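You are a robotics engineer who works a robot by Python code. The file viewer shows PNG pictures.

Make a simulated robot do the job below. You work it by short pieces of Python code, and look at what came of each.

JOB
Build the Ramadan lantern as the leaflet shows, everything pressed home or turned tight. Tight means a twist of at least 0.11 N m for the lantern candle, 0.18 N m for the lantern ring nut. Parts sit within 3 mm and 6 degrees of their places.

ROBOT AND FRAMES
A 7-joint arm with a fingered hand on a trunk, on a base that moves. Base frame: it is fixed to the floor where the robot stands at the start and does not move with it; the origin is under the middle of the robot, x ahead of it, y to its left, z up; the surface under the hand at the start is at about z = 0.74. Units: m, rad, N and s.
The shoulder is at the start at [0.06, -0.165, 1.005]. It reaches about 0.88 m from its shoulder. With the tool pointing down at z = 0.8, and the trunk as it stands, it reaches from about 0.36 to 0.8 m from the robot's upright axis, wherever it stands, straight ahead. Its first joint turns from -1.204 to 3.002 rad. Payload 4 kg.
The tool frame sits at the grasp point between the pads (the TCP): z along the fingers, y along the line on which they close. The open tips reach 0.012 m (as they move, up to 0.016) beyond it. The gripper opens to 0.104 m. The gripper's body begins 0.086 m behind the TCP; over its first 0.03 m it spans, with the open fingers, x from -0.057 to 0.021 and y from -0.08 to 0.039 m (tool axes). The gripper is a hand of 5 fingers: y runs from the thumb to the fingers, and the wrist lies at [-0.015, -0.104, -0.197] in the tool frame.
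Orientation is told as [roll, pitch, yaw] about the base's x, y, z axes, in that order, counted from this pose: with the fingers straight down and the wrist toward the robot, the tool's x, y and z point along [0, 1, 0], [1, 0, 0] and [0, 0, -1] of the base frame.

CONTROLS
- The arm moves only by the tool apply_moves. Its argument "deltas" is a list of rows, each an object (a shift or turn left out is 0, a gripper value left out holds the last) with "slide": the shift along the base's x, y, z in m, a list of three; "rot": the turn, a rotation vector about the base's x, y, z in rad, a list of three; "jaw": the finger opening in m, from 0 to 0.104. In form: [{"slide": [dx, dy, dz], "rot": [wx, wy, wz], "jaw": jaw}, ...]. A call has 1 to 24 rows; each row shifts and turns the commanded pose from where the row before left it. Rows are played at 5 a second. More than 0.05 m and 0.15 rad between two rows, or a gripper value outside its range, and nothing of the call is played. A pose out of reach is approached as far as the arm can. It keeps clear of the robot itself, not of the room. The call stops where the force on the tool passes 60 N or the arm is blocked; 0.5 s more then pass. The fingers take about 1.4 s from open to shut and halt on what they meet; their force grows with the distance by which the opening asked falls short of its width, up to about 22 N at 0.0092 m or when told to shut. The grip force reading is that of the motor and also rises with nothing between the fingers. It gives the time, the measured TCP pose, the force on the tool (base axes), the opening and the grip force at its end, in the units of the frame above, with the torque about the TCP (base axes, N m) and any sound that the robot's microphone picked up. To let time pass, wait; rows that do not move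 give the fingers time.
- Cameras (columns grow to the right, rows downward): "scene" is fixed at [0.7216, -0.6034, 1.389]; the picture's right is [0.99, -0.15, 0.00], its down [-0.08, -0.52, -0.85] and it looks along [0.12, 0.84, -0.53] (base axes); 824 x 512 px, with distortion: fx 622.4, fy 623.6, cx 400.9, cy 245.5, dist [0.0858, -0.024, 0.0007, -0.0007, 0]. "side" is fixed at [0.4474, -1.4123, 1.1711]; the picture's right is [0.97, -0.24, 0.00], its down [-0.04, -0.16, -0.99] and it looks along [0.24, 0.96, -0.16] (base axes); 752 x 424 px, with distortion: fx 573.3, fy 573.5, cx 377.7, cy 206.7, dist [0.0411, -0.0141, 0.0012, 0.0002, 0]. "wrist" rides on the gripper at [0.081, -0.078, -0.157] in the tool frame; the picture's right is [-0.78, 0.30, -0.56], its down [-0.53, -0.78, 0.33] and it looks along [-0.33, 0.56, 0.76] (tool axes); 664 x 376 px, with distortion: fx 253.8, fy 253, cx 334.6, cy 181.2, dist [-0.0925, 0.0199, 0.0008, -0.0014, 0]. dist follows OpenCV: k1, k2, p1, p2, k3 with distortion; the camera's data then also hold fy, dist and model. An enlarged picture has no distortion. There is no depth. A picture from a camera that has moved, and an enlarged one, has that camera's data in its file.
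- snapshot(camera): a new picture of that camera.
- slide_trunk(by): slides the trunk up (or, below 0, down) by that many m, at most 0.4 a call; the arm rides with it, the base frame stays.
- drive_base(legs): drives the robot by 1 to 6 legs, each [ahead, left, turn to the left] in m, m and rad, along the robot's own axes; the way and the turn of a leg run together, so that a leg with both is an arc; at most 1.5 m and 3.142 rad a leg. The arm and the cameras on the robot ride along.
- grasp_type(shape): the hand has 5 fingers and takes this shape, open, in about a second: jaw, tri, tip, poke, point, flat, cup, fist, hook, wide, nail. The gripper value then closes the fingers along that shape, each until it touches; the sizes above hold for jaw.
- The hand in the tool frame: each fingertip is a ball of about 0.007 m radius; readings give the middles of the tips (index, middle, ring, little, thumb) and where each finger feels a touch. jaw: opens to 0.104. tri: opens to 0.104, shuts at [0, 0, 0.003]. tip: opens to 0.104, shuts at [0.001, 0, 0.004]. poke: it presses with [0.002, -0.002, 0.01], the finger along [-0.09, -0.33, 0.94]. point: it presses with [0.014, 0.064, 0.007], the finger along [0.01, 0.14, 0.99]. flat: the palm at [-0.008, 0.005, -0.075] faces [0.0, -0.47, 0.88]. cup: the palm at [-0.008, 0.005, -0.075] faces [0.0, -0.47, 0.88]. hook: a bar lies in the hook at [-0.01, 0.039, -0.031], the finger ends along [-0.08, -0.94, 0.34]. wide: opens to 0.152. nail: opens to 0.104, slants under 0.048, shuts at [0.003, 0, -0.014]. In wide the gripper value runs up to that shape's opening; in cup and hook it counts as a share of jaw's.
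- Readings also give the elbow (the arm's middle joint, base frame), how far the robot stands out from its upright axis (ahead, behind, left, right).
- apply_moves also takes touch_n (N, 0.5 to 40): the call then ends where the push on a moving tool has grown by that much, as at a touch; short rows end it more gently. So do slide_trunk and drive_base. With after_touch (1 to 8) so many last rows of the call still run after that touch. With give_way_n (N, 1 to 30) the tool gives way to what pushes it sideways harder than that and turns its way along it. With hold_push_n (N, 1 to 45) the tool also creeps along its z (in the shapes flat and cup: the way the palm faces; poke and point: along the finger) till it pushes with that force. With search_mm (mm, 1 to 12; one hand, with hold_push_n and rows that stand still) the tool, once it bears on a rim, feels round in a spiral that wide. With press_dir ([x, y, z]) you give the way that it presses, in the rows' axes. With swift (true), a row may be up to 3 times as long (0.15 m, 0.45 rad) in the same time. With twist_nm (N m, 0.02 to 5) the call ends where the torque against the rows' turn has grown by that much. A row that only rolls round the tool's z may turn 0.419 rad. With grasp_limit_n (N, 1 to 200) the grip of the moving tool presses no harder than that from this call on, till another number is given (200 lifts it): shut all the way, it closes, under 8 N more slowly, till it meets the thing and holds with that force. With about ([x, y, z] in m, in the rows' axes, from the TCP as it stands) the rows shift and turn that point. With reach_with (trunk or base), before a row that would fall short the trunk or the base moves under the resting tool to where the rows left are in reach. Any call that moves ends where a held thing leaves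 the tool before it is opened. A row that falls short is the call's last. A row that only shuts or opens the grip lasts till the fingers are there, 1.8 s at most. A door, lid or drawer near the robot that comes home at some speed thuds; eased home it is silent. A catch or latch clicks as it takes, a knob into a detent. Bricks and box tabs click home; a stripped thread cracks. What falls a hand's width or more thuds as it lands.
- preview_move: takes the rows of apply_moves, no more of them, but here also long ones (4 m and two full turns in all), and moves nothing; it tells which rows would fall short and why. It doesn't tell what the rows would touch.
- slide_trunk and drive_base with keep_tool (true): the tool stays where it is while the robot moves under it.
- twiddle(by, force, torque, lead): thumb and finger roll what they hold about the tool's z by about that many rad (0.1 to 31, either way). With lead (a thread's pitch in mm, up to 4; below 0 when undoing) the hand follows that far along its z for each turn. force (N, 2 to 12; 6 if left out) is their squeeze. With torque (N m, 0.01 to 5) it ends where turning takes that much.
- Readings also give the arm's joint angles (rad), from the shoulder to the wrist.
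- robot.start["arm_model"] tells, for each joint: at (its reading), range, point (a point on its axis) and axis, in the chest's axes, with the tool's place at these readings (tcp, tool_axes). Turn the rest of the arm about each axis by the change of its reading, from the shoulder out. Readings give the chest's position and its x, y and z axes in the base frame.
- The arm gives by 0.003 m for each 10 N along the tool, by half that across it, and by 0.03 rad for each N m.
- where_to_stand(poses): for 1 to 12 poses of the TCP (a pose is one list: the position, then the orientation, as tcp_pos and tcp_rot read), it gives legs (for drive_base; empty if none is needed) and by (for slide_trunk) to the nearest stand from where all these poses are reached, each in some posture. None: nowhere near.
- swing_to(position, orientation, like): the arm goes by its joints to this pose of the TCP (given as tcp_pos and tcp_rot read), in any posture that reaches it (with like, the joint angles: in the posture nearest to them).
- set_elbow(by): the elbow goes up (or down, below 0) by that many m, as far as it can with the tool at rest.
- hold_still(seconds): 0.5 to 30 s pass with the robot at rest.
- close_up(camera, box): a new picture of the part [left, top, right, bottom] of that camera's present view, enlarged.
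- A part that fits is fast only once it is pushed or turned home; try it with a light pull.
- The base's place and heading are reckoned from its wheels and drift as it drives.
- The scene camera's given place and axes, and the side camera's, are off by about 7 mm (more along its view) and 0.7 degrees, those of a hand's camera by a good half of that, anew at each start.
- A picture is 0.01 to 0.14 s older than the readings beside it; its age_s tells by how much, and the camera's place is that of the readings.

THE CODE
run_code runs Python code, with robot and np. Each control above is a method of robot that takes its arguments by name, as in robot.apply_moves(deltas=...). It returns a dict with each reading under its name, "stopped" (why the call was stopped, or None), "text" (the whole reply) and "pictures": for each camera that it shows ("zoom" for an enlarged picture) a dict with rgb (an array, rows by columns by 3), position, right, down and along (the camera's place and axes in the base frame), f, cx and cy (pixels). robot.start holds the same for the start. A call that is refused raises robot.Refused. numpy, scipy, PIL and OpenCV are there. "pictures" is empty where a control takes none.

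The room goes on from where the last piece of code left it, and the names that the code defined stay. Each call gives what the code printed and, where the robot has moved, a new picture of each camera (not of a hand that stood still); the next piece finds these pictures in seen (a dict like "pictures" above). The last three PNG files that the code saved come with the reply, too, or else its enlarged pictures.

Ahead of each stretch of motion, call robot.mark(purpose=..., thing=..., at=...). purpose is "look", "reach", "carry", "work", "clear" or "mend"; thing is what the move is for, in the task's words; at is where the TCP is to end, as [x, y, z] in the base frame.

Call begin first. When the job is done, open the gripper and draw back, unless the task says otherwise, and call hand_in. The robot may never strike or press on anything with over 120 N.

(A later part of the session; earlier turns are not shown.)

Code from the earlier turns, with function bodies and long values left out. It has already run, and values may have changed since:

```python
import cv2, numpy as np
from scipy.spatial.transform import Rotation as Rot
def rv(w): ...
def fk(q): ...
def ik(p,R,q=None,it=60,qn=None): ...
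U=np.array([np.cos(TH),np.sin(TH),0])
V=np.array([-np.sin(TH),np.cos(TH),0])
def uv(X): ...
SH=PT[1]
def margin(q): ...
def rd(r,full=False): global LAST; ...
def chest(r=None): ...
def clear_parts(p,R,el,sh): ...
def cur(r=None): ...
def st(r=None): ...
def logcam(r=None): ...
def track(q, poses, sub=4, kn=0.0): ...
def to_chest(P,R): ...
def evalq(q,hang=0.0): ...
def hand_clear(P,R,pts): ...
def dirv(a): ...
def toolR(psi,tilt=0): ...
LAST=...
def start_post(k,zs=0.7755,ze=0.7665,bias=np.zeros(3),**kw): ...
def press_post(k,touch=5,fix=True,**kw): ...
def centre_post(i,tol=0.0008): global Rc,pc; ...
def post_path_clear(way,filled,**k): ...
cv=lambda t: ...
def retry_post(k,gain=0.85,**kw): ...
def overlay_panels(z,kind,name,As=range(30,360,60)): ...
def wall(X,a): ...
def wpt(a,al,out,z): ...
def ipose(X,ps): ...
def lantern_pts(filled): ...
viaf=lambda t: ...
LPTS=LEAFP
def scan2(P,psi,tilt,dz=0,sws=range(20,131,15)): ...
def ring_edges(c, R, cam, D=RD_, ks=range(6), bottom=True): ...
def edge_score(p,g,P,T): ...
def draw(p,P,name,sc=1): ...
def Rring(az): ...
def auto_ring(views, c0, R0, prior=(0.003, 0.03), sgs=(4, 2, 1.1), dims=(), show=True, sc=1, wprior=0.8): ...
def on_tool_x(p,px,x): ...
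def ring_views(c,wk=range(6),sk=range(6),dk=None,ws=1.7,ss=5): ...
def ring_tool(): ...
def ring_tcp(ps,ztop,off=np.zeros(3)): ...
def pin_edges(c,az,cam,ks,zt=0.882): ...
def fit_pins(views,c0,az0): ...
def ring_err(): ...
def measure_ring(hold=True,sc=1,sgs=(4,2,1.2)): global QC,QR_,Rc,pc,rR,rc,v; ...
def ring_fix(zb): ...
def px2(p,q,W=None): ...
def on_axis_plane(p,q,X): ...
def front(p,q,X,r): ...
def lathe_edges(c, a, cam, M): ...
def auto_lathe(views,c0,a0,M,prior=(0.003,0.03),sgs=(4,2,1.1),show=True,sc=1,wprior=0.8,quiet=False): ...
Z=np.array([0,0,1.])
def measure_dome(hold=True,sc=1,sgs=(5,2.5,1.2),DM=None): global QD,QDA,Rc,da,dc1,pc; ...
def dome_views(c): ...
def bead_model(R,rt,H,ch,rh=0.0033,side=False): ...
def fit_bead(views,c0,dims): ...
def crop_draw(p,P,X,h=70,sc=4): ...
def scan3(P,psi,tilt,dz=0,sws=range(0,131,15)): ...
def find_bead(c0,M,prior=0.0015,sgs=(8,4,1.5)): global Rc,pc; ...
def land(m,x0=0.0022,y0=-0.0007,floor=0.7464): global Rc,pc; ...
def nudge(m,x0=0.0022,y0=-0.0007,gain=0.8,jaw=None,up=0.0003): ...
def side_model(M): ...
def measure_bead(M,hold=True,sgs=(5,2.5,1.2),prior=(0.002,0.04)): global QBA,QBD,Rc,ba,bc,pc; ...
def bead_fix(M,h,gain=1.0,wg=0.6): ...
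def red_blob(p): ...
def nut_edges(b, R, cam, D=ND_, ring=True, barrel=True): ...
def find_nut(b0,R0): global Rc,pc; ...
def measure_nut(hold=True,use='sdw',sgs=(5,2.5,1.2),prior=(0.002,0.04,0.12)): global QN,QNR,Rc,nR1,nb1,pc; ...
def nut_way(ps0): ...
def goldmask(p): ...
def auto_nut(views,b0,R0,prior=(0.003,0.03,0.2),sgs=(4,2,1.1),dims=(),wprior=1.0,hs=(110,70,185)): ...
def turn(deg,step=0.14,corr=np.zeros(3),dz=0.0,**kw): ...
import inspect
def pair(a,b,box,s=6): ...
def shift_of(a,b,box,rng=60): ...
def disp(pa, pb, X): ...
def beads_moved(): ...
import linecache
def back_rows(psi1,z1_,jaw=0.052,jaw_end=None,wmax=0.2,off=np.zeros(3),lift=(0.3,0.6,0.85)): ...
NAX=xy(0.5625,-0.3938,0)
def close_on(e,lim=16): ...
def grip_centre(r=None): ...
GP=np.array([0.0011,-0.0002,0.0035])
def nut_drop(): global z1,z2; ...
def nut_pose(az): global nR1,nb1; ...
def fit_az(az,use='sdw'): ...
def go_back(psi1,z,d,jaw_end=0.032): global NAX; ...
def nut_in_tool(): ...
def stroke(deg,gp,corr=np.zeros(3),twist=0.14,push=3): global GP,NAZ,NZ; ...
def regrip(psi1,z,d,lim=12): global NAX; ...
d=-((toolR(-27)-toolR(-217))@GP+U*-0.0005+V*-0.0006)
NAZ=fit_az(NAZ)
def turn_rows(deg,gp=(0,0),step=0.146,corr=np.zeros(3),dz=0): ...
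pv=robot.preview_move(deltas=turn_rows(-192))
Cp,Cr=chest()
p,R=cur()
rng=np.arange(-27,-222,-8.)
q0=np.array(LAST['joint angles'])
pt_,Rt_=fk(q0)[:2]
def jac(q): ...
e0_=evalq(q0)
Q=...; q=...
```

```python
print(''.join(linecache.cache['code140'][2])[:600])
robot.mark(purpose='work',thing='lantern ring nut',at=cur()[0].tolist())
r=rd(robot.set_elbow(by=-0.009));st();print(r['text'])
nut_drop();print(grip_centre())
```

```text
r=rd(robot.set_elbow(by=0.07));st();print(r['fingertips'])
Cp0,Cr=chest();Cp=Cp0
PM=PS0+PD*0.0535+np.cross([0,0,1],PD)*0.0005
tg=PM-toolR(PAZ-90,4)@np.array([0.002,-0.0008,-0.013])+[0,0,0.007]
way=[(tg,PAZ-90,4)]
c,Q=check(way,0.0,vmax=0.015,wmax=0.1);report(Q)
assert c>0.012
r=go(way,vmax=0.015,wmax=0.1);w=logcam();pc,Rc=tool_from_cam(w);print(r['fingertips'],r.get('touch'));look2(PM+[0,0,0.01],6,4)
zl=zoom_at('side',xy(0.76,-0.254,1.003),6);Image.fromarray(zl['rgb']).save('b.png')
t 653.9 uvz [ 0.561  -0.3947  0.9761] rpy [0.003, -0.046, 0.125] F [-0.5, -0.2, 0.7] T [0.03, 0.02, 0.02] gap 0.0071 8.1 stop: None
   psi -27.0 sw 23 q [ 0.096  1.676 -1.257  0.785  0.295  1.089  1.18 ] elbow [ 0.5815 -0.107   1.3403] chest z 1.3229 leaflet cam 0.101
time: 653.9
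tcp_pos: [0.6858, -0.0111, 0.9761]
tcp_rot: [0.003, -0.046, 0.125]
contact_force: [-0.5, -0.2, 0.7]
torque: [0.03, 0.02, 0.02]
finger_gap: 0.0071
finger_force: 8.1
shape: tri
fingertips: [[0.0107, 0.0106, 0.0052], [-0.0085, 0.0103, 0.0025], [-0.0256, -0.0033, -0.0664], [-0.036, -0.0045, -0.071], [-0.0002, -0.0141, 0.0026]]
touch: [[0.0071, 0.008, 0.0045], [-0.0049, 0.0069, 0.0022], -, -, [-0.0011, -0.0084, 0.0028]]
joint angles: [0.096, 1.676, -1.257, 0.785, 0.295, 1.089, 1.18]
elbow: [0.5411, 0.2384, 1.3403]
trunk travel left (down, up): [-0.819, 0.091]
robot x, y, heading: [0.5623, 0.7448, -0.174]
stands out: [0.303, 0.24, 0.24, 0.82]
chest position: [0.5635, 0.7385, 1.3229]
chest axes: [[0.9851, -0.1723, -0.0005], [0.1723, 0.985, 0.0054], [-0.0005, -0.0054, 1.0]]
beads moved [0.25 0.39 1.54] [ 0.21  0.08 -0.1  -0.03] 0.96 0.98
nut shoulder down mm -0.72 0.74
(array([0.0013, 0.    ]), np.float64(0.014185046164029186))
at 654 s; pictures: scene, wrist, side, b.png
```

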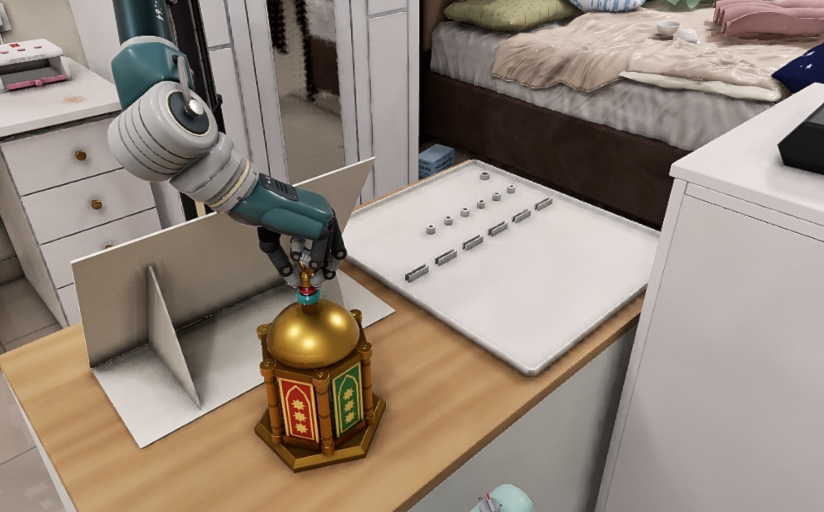

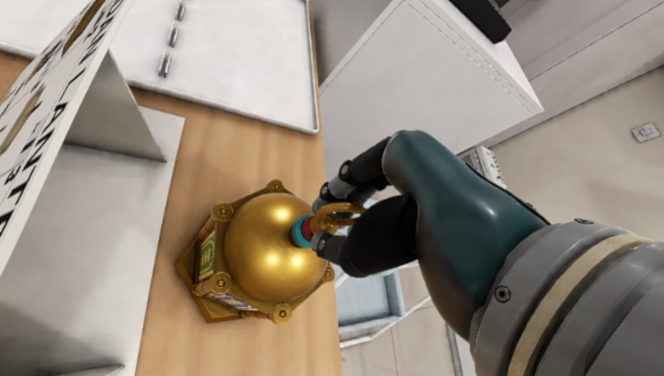

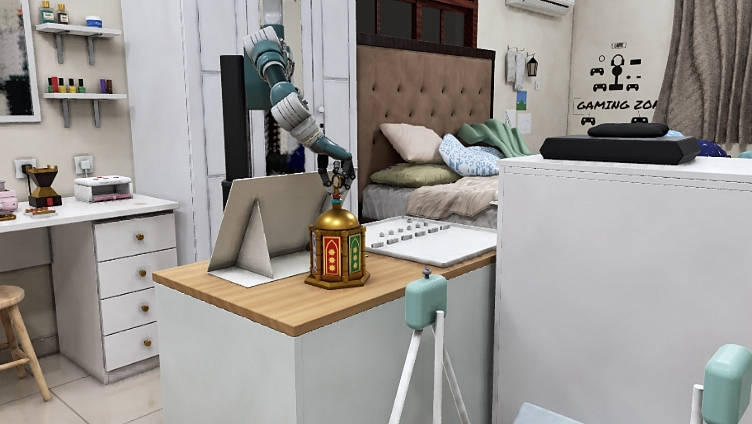

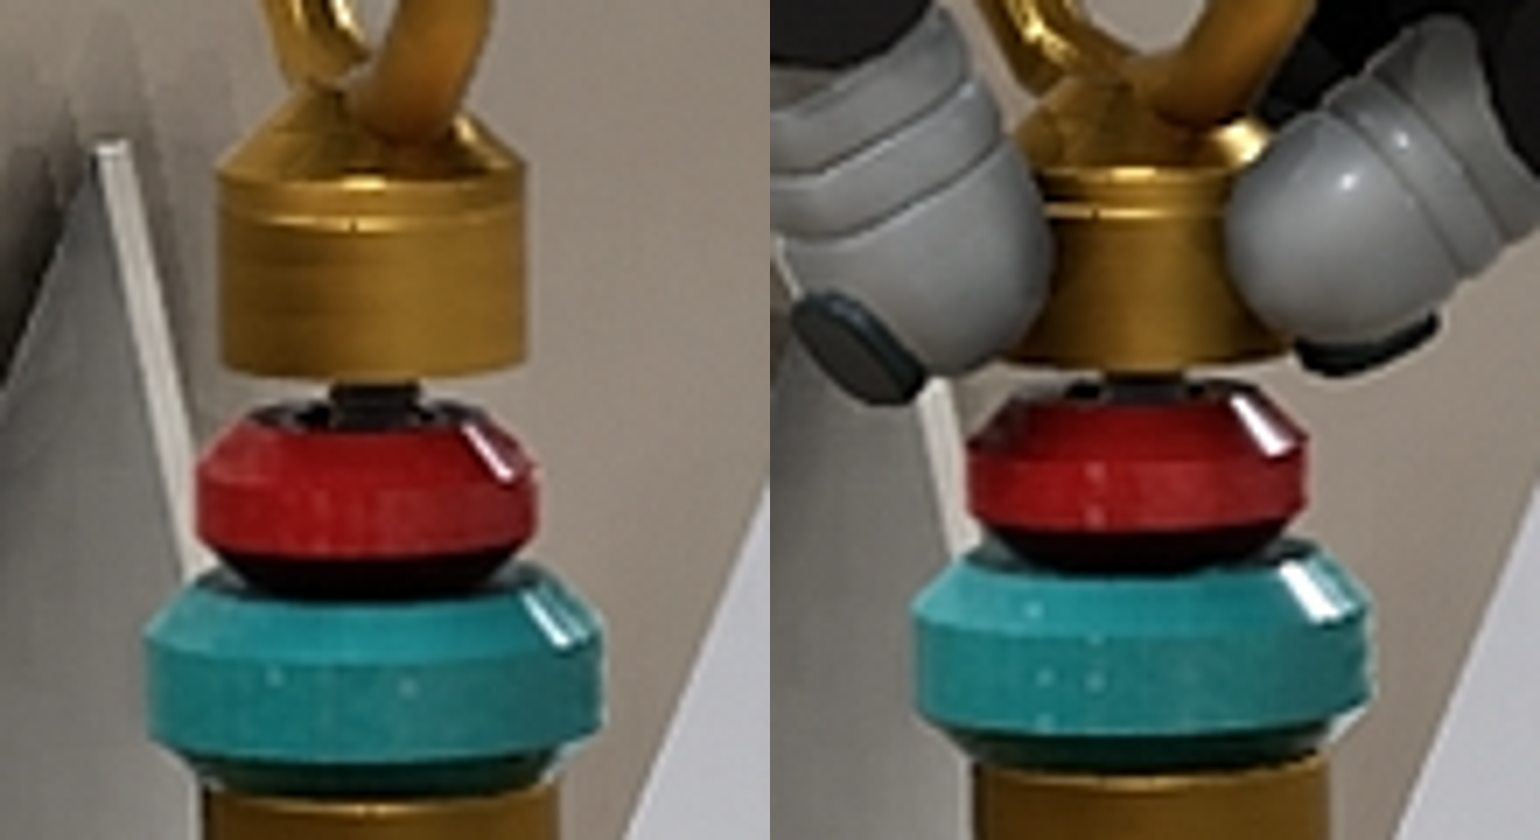

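```python
r=rd(robot.set_elbow(by=-0.012));st()
def dq_check(a0,a1):
    global Cp,Cr
    Cp,Cr=chest();p,R=cur();rng=np.linspace(a0,a1,25);Q=track(np.array(LAST['joint angles']),[to_chest(p,toolR(a)) for a in rng]);m=np.abs(np.diff(Q,axis=0)).max()
    print('max dq %.2f'%m,'margin %.2f'%min(margin(q) for q in Q),Q[-1].round(2));return m
m=dq_check(-27,-219);assert m<0.25
r=stroke(-193,(0.0005,0.0),push=4)
```

```text
t 655.8 uvz [ 0.5619 -0.3937  0.9758] rpy [0.003, -0.046, 0.126] F [0.3, 0.6, -0.1] T [-0.01, 0.02, 0.01] gap 0.0071 8.1 stop: None
   psi -27.0 sw 28 q [ 0.482  1.669 -1.541  0.785  0.175  1.079  1.225] elbow [ 0.576  -0.102   1.3361] chest z 1.3227 leaflet cam 0.1
max dq 0.15 margin 0.21 [ 0.81  1.34 -1.1   0.75  1.21 -1.79  2.42]
t 661.0 uvz [ 0.5645 -0.3933  0.9717] rpy [-0.004, -0.052, 3.037] F [0.6, -1.6, 4.8] T [-0.01, -0.03, 0.08] gap 0.0076 11.8 stop: None
   psi 139.8 sw 76 q [ 0.803  1.346 -1.115  0.745  1.234 -1.789  2.44 ] elbow [ 0.6379 -0.1441  1.2661] chest z 1.3232 leaflet hand 0.153
['heard: snap'] [[0.0066, 0.0071, 0.0038], [-0.0057, 0.0057, 0.003], None, None, [-0.0005, -0.0083, 0.0027]]
(array([0.    , 0.0004]), np.float64(0.01307117038104504)) F uv [-0.4 -1.7  4.8] ["joints allow a turn about the tool's z of: [0.175, -2.094]"]
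beads moved [0.09 0.03 0.  ] [-0.01 -0.    0.01  0.  ] 0.99 0.97
nut shoulder down mm 1.44 0.84
nut underside [ 0.5618 -0.3943  0.9625] az -106.4 lean uv [-0.   0.1] match [0.71, 0.75, 0.64] wrist off [ 0.8 -0.1 -0.3]
   in tool [0.001  0.0011 0.0092] axis [-0.0052  0.0525 -0.9986] yaw -23.8 | underside - rod tip mm [-0.4 -0.5 -6. ]
at 661 s; pictures: scene, wrist, side, b.png, a.png
```

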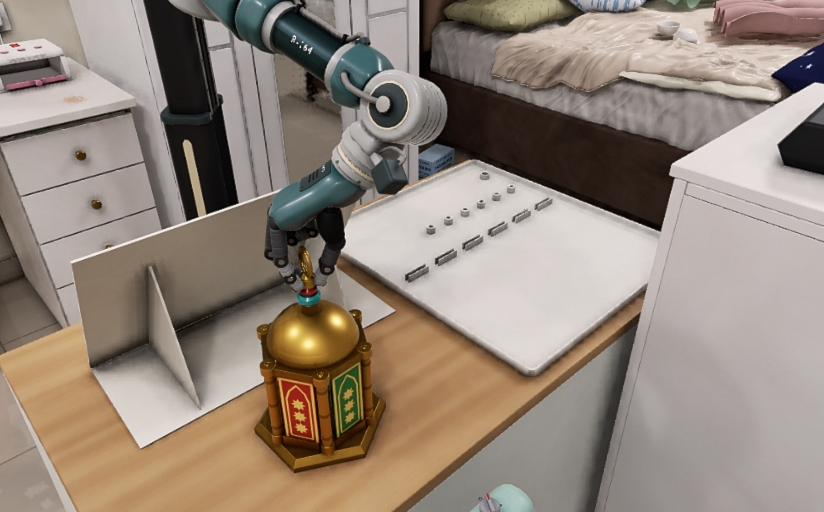

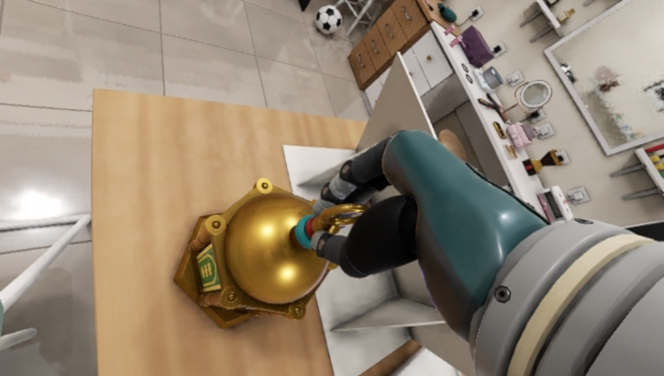

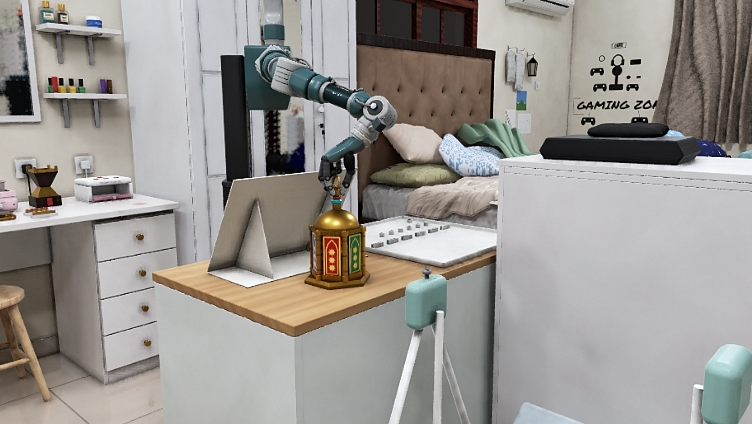

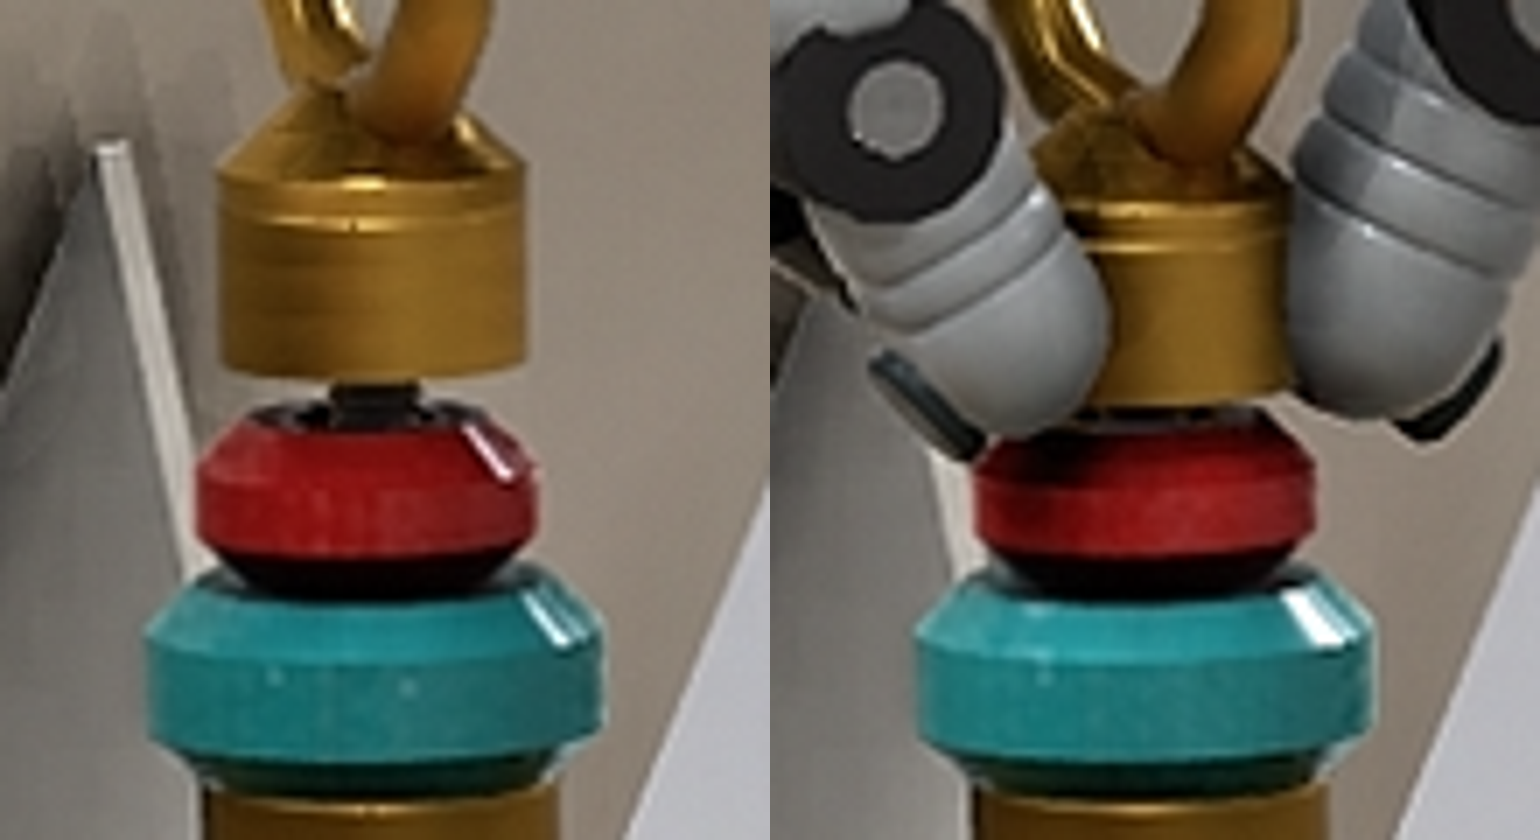

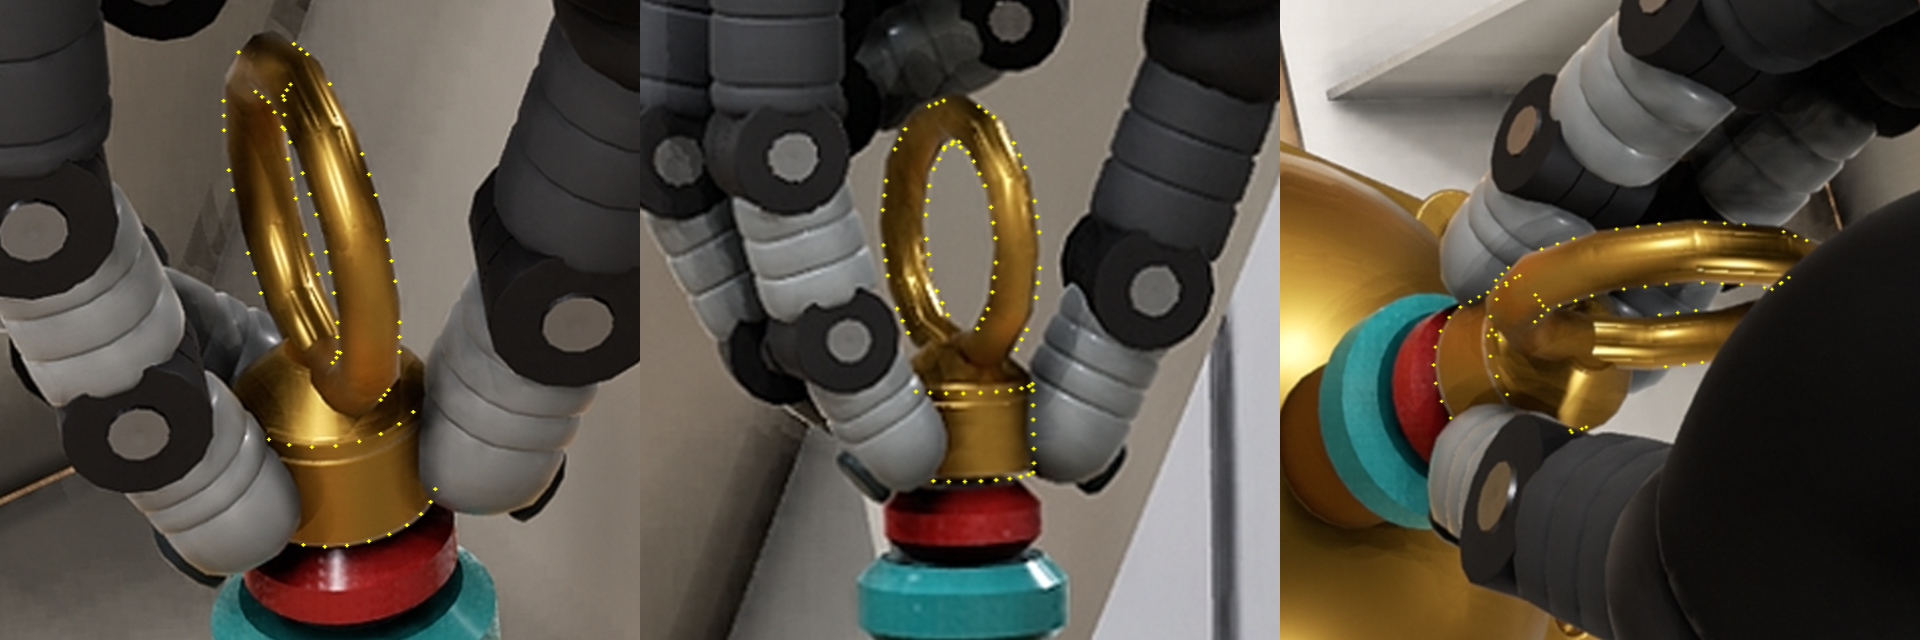

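```python
def undo_shift(a0,a1): 
    d=-((toolR(a0)-toolR(a1))@GP);d[2]=0;return d
m=dq_check(-220,-27);assert m<0.25
r=regrip(-27,0.9783,undo_shift(-27,-220)+dirv(63)*0.0005)
nut_drop();NAZ=fit_az(NAZ);m=dq_check(-27,-220)
```

```text
max dq 0.15 margin 0.22 [ 0.55  1.65 -1.61  0.76  0.18  1.08  1.22]
t 667.3 uvz [ 0.5638 -0.3938  0.9762] rpy [0.008, -0.047, 0.125] F [-0.1, 2.8, 0.2] T [0.02, 0.02, -0.02] gap 0.0085 12.0 stop: None
   psi -27.0 sw 27 q [ 0.382  1.669 -1.466  0.784  0.204  1.086  1.22 ] elbow [ 0.5768 -0.1038  1.3367] chest z 1.3232 leaflet cam 0.101
["joints allow a turn about the tool's z of: [3.665, -0.175]"] [[0.0074, 0.0057, 0.0037], [-0.0061, 0.0081, 0.003], None, None, [0.0003, -0.009, 0.0031]]
(array([ 0.0004, -0.0005]), np.float64(0.014716452046180458)) F uv [1.5 2.4 0.2]
beads moved [ 0.1  -0.01 -0.03] [ 0.07  0.03 -0.03 -0.01] 0.98 0.97
nut shoulder down mm 1.47 0.74
nut underside [ 0.5617 -0.3942  0.9626] az -106.9 lean uv [ 0.2 -0.1] match [0.68, 0.77, 0.67] wrist off [ 1.3  1.3 -0.6]
   in tool [-0.002  -0.0009  0.0128] axis [ 0.005   0.0512 -0.9987] yaw 169.9 | underside - rod tip mm [-0.5 -0.4 -5.8]
max dq 0.15 margin 0.22 [ 0.86  1.33 -1.18  0.72  1.23 -1.79  2.43]
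at 667 s; pictures: scene, wrist, side, b.png, a.png
```

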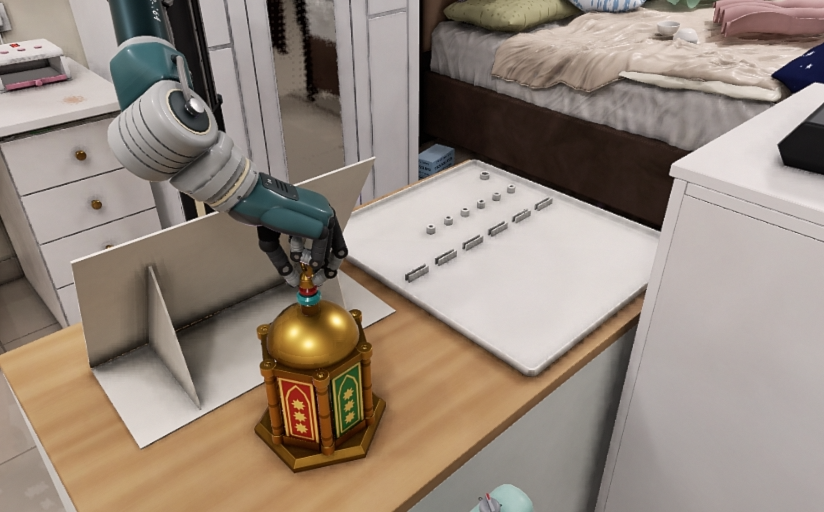

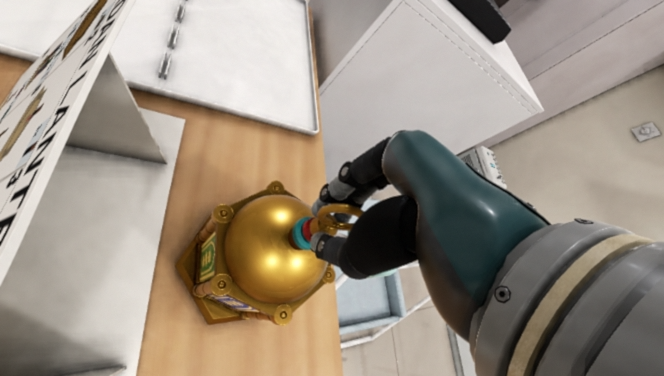

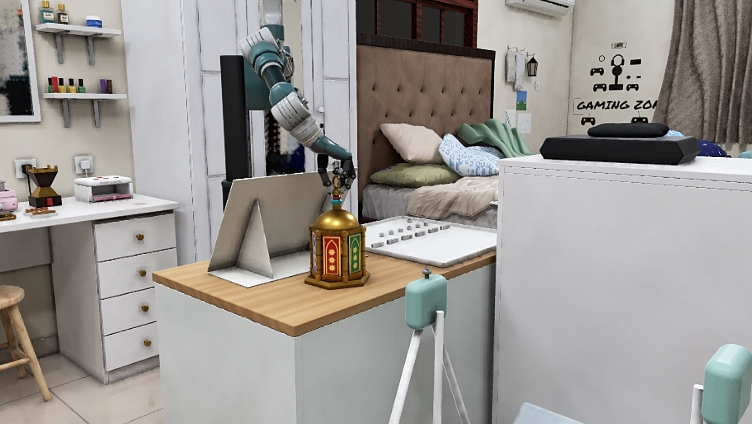

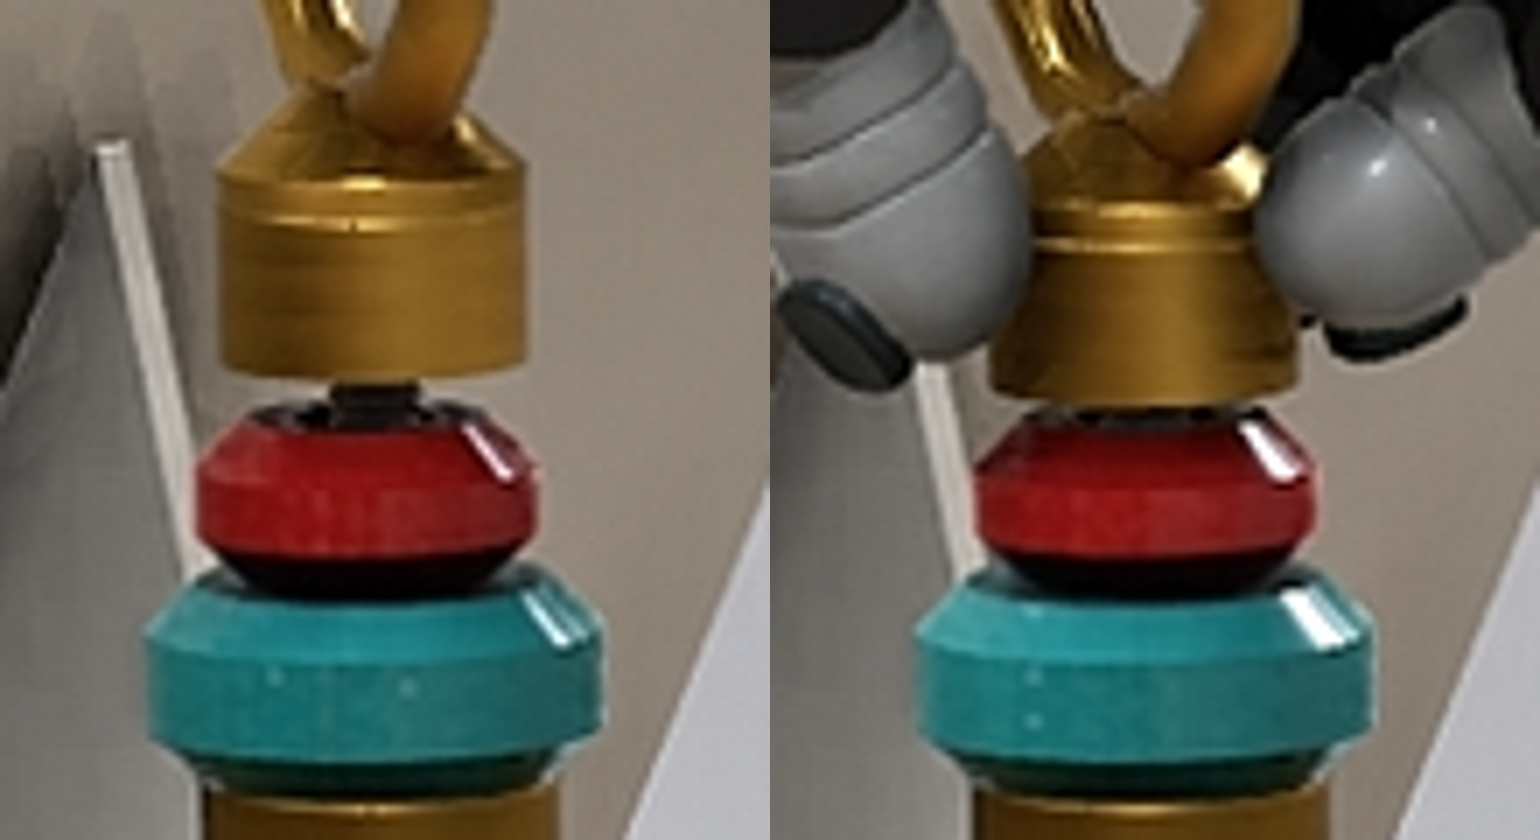

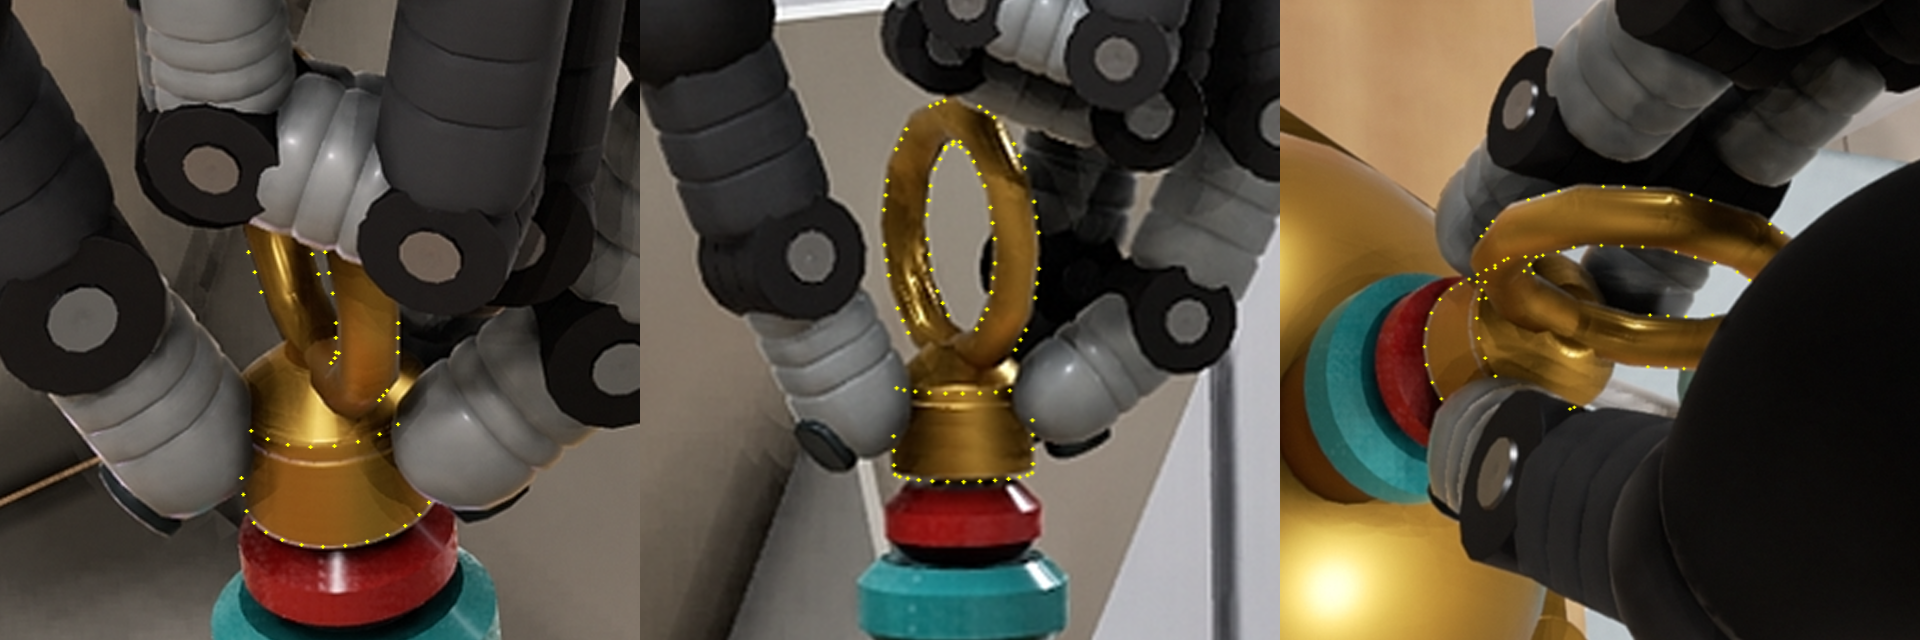

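```python
r=stroke(-193,(0.0005,0.0),corr=V*-0.0008+U*-0.0002,push=4)
```

```text
t 672.5 uvz [ 0.5629 -0.3951  0.9712] rpy [0.004, -0.048, 3.041] F [-1.8, -0.9, 3.4] T [-0.03, 0.02, 0.0] gap 0.0086 11.9 stop: None
   psi 140.0 sw 74 q [ 0.848  1.349 -1.18   0.744  1.251 -1.775  2.44 ] elbow [ 0.6417 -0.148   1.2665] chest z 1.3224 leaflet hand 0.153
[] [[0.0055, 0.0061, 0.0021], [-0.0062, 0.0076, 0.0026], None, None, [-0.0004, -0.0083, 0.0018]]
(array([-0.0017, -0.0004]), np.float64(0.013452733746095359)) F uv [-2.   0.3  3.4] ["joints allow a turn about the tool's z of: [0.175, -2.094]"]
beads moved [ 0.11 -0.04 -0.03] [ 0.08  0.03 -0.04 -0.01] 0.99 0.95
nut shoulder down mm 1.99 0.79
nut underside [ 0.562  -0.3944  0.962 ] az -103.5 lean uv [-0.1  0.1] match [0.73, 0.74, 0.63] wrist off [ 0.3  0.2 -0. ]
   in tool [-0.0016  0.0004  0.0104] axis [ 0.0031  0.0498 -0.9988] yaw -26.6 | underside - rod tip mm [-0.3 -0.6 -6.5]
at 672 s; pictures: scene, wrist, side, b.png, a.png
```

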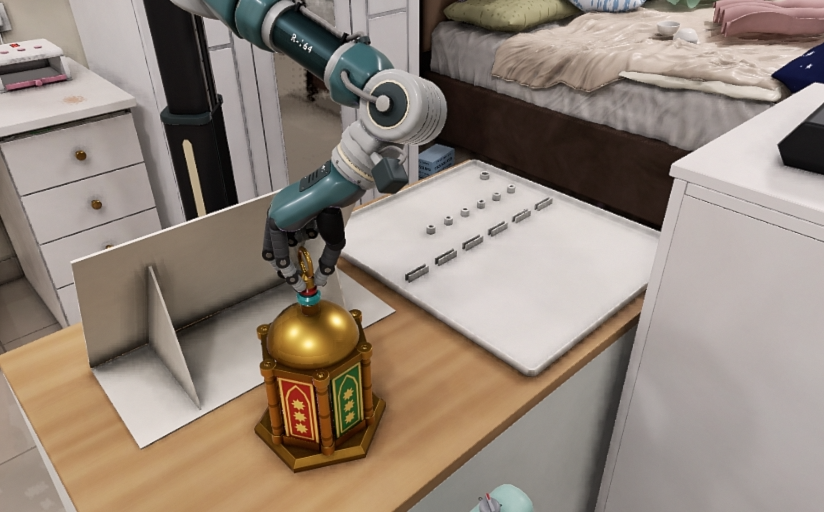

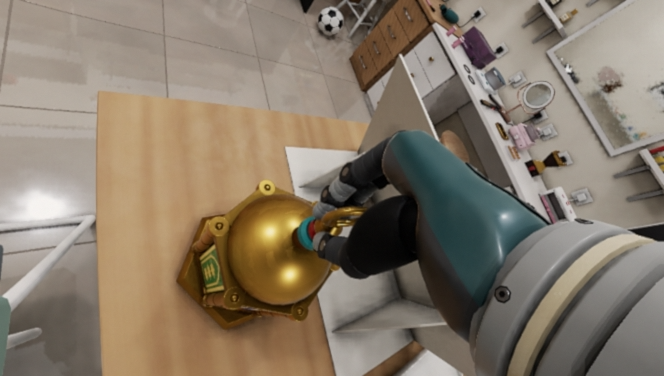

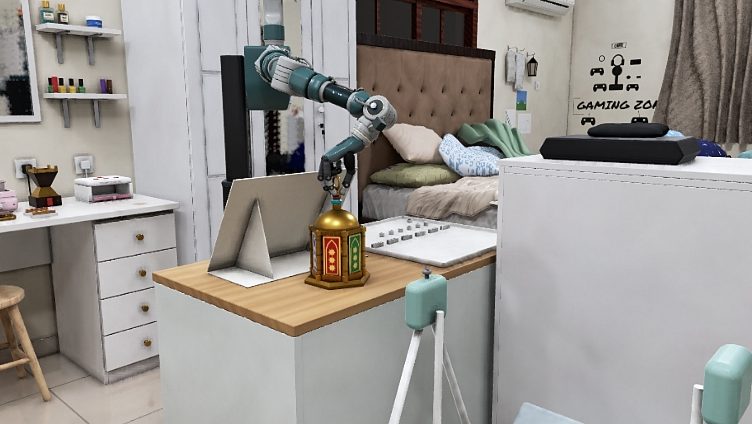

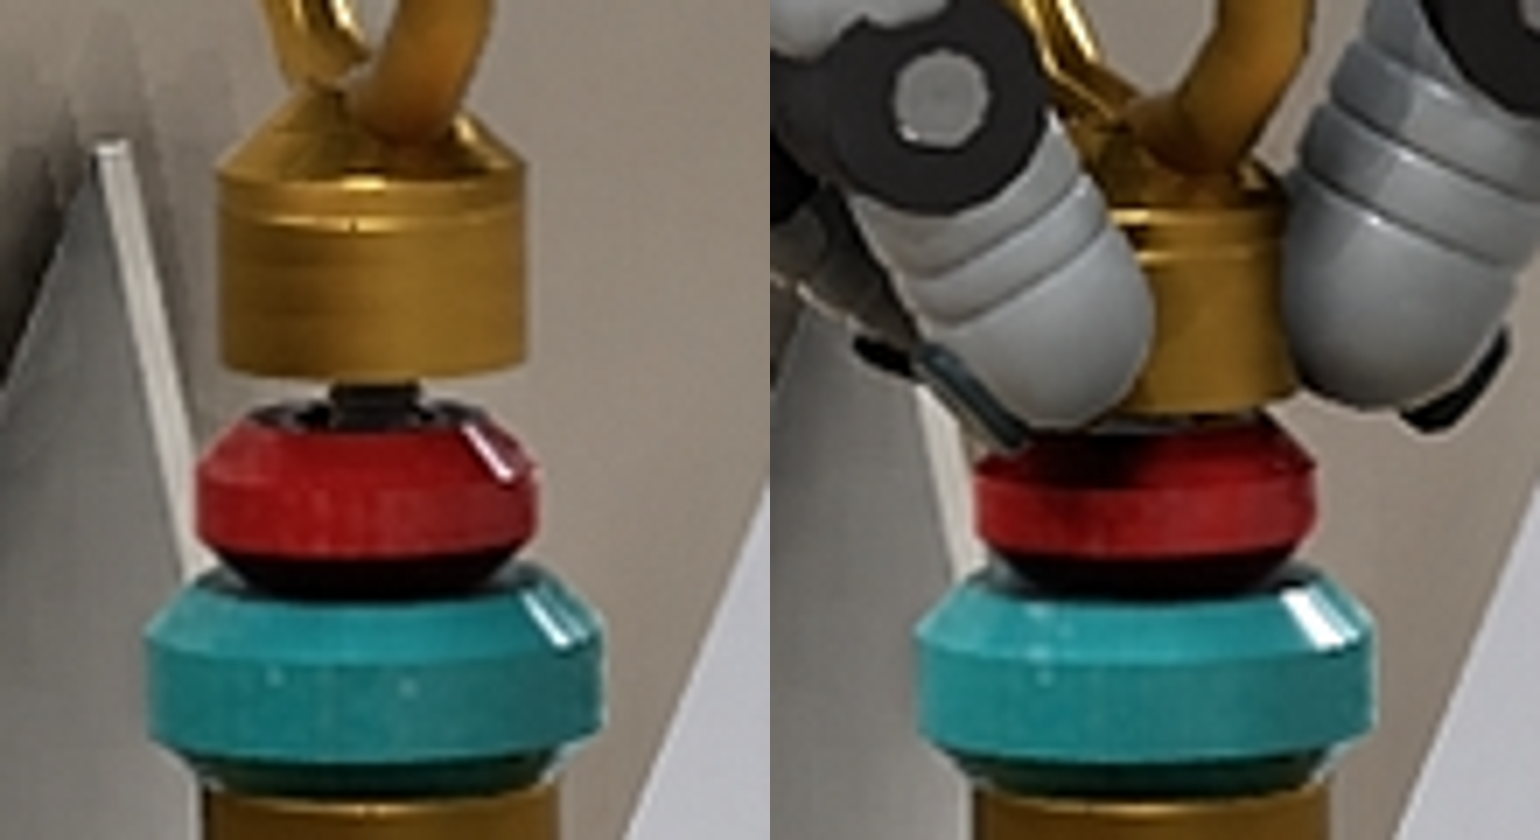

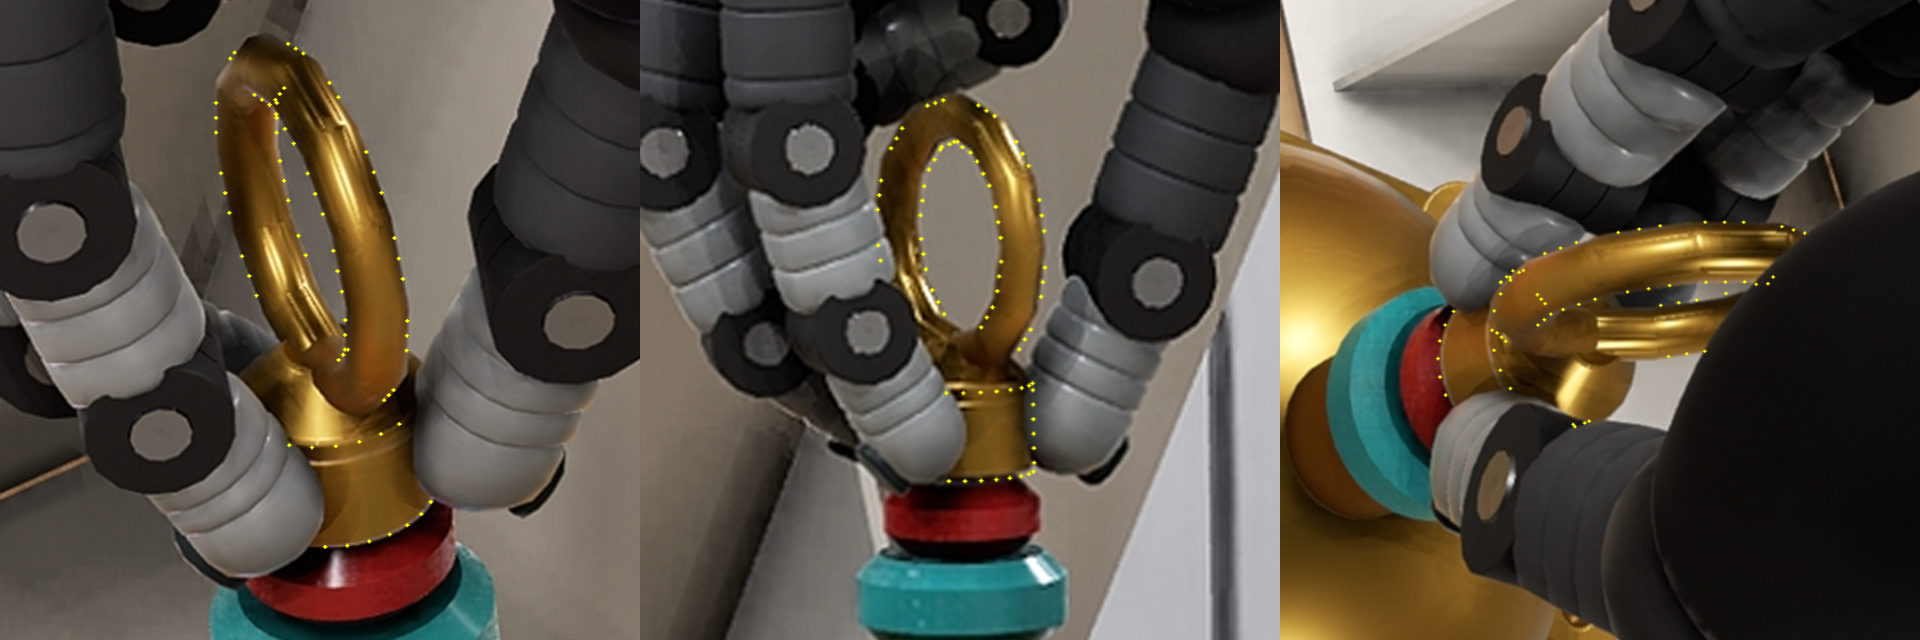

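```python
m=dq_check(-220,-27);assert m<0.25
r=regrip(-27,0.9775,undo_shift(-27,-220))
nut_drop();NAZ=fit_az(NAZ);m=dq_check(-27,-220)
```

```text
max dq 0.15 margin 0.23 [ 0.46  1.65 -1.53  0.76  0.19  1.09  1.22]
t 677.9 uvz [ 0.5623 -0.3972  0.9776] rpy [0.003, -0.05, 0.123] F [1.7, 0.6, -0.2] T [-0.01, -0.03, -0.01] gap 0.0115 0.0 stop: None
   psi -27.2 sw 28 q [ 0.335  1.669 -1.421  0.778  0.215  1.086  1.216] elbow [ 0.5767 -0.104   1.3333] chest z 1.3222 leaflet cam 0.103
["joints allow a turn about the tool's z of: [3.665, -0.349]"] [[0.0071, 0.0061, 0.0037], [-0.0042, 0.0036, 0.0038], None, None, None]
(array([ 0.0032, -0.0028]), np.float64(0.016108368221665663)) F uv [ 1.7 -0.5 -0.2]
beads moved [ 0.09  0.01 -0.03] [ 0.08  0.03 -0.04 -0.01] 0.98 0.97
nut shoulder down mm 1.97 0.82
nut underside [ 0.5618 -0.3943  0.962 ] az -103.6 lean uv [0.2 0.1] match [0.66, 0.75, 0.63] wrist off [1.9 1.4 0. ]
   in tool [ 0.0003 -0.0041  0.0136] axis [ 0.0028  0.0524 -0.9986] yaw 166.4 | underside - rod tip mm [-0.4 -0.5 -6.5]
max dq 0.16 margin 0.21 [ 0.87  1.33 -1.18  0.71  1.22 -1.79  2.42]
at 678 s; pictures: scene, wrist, side, b.png, a.png
```

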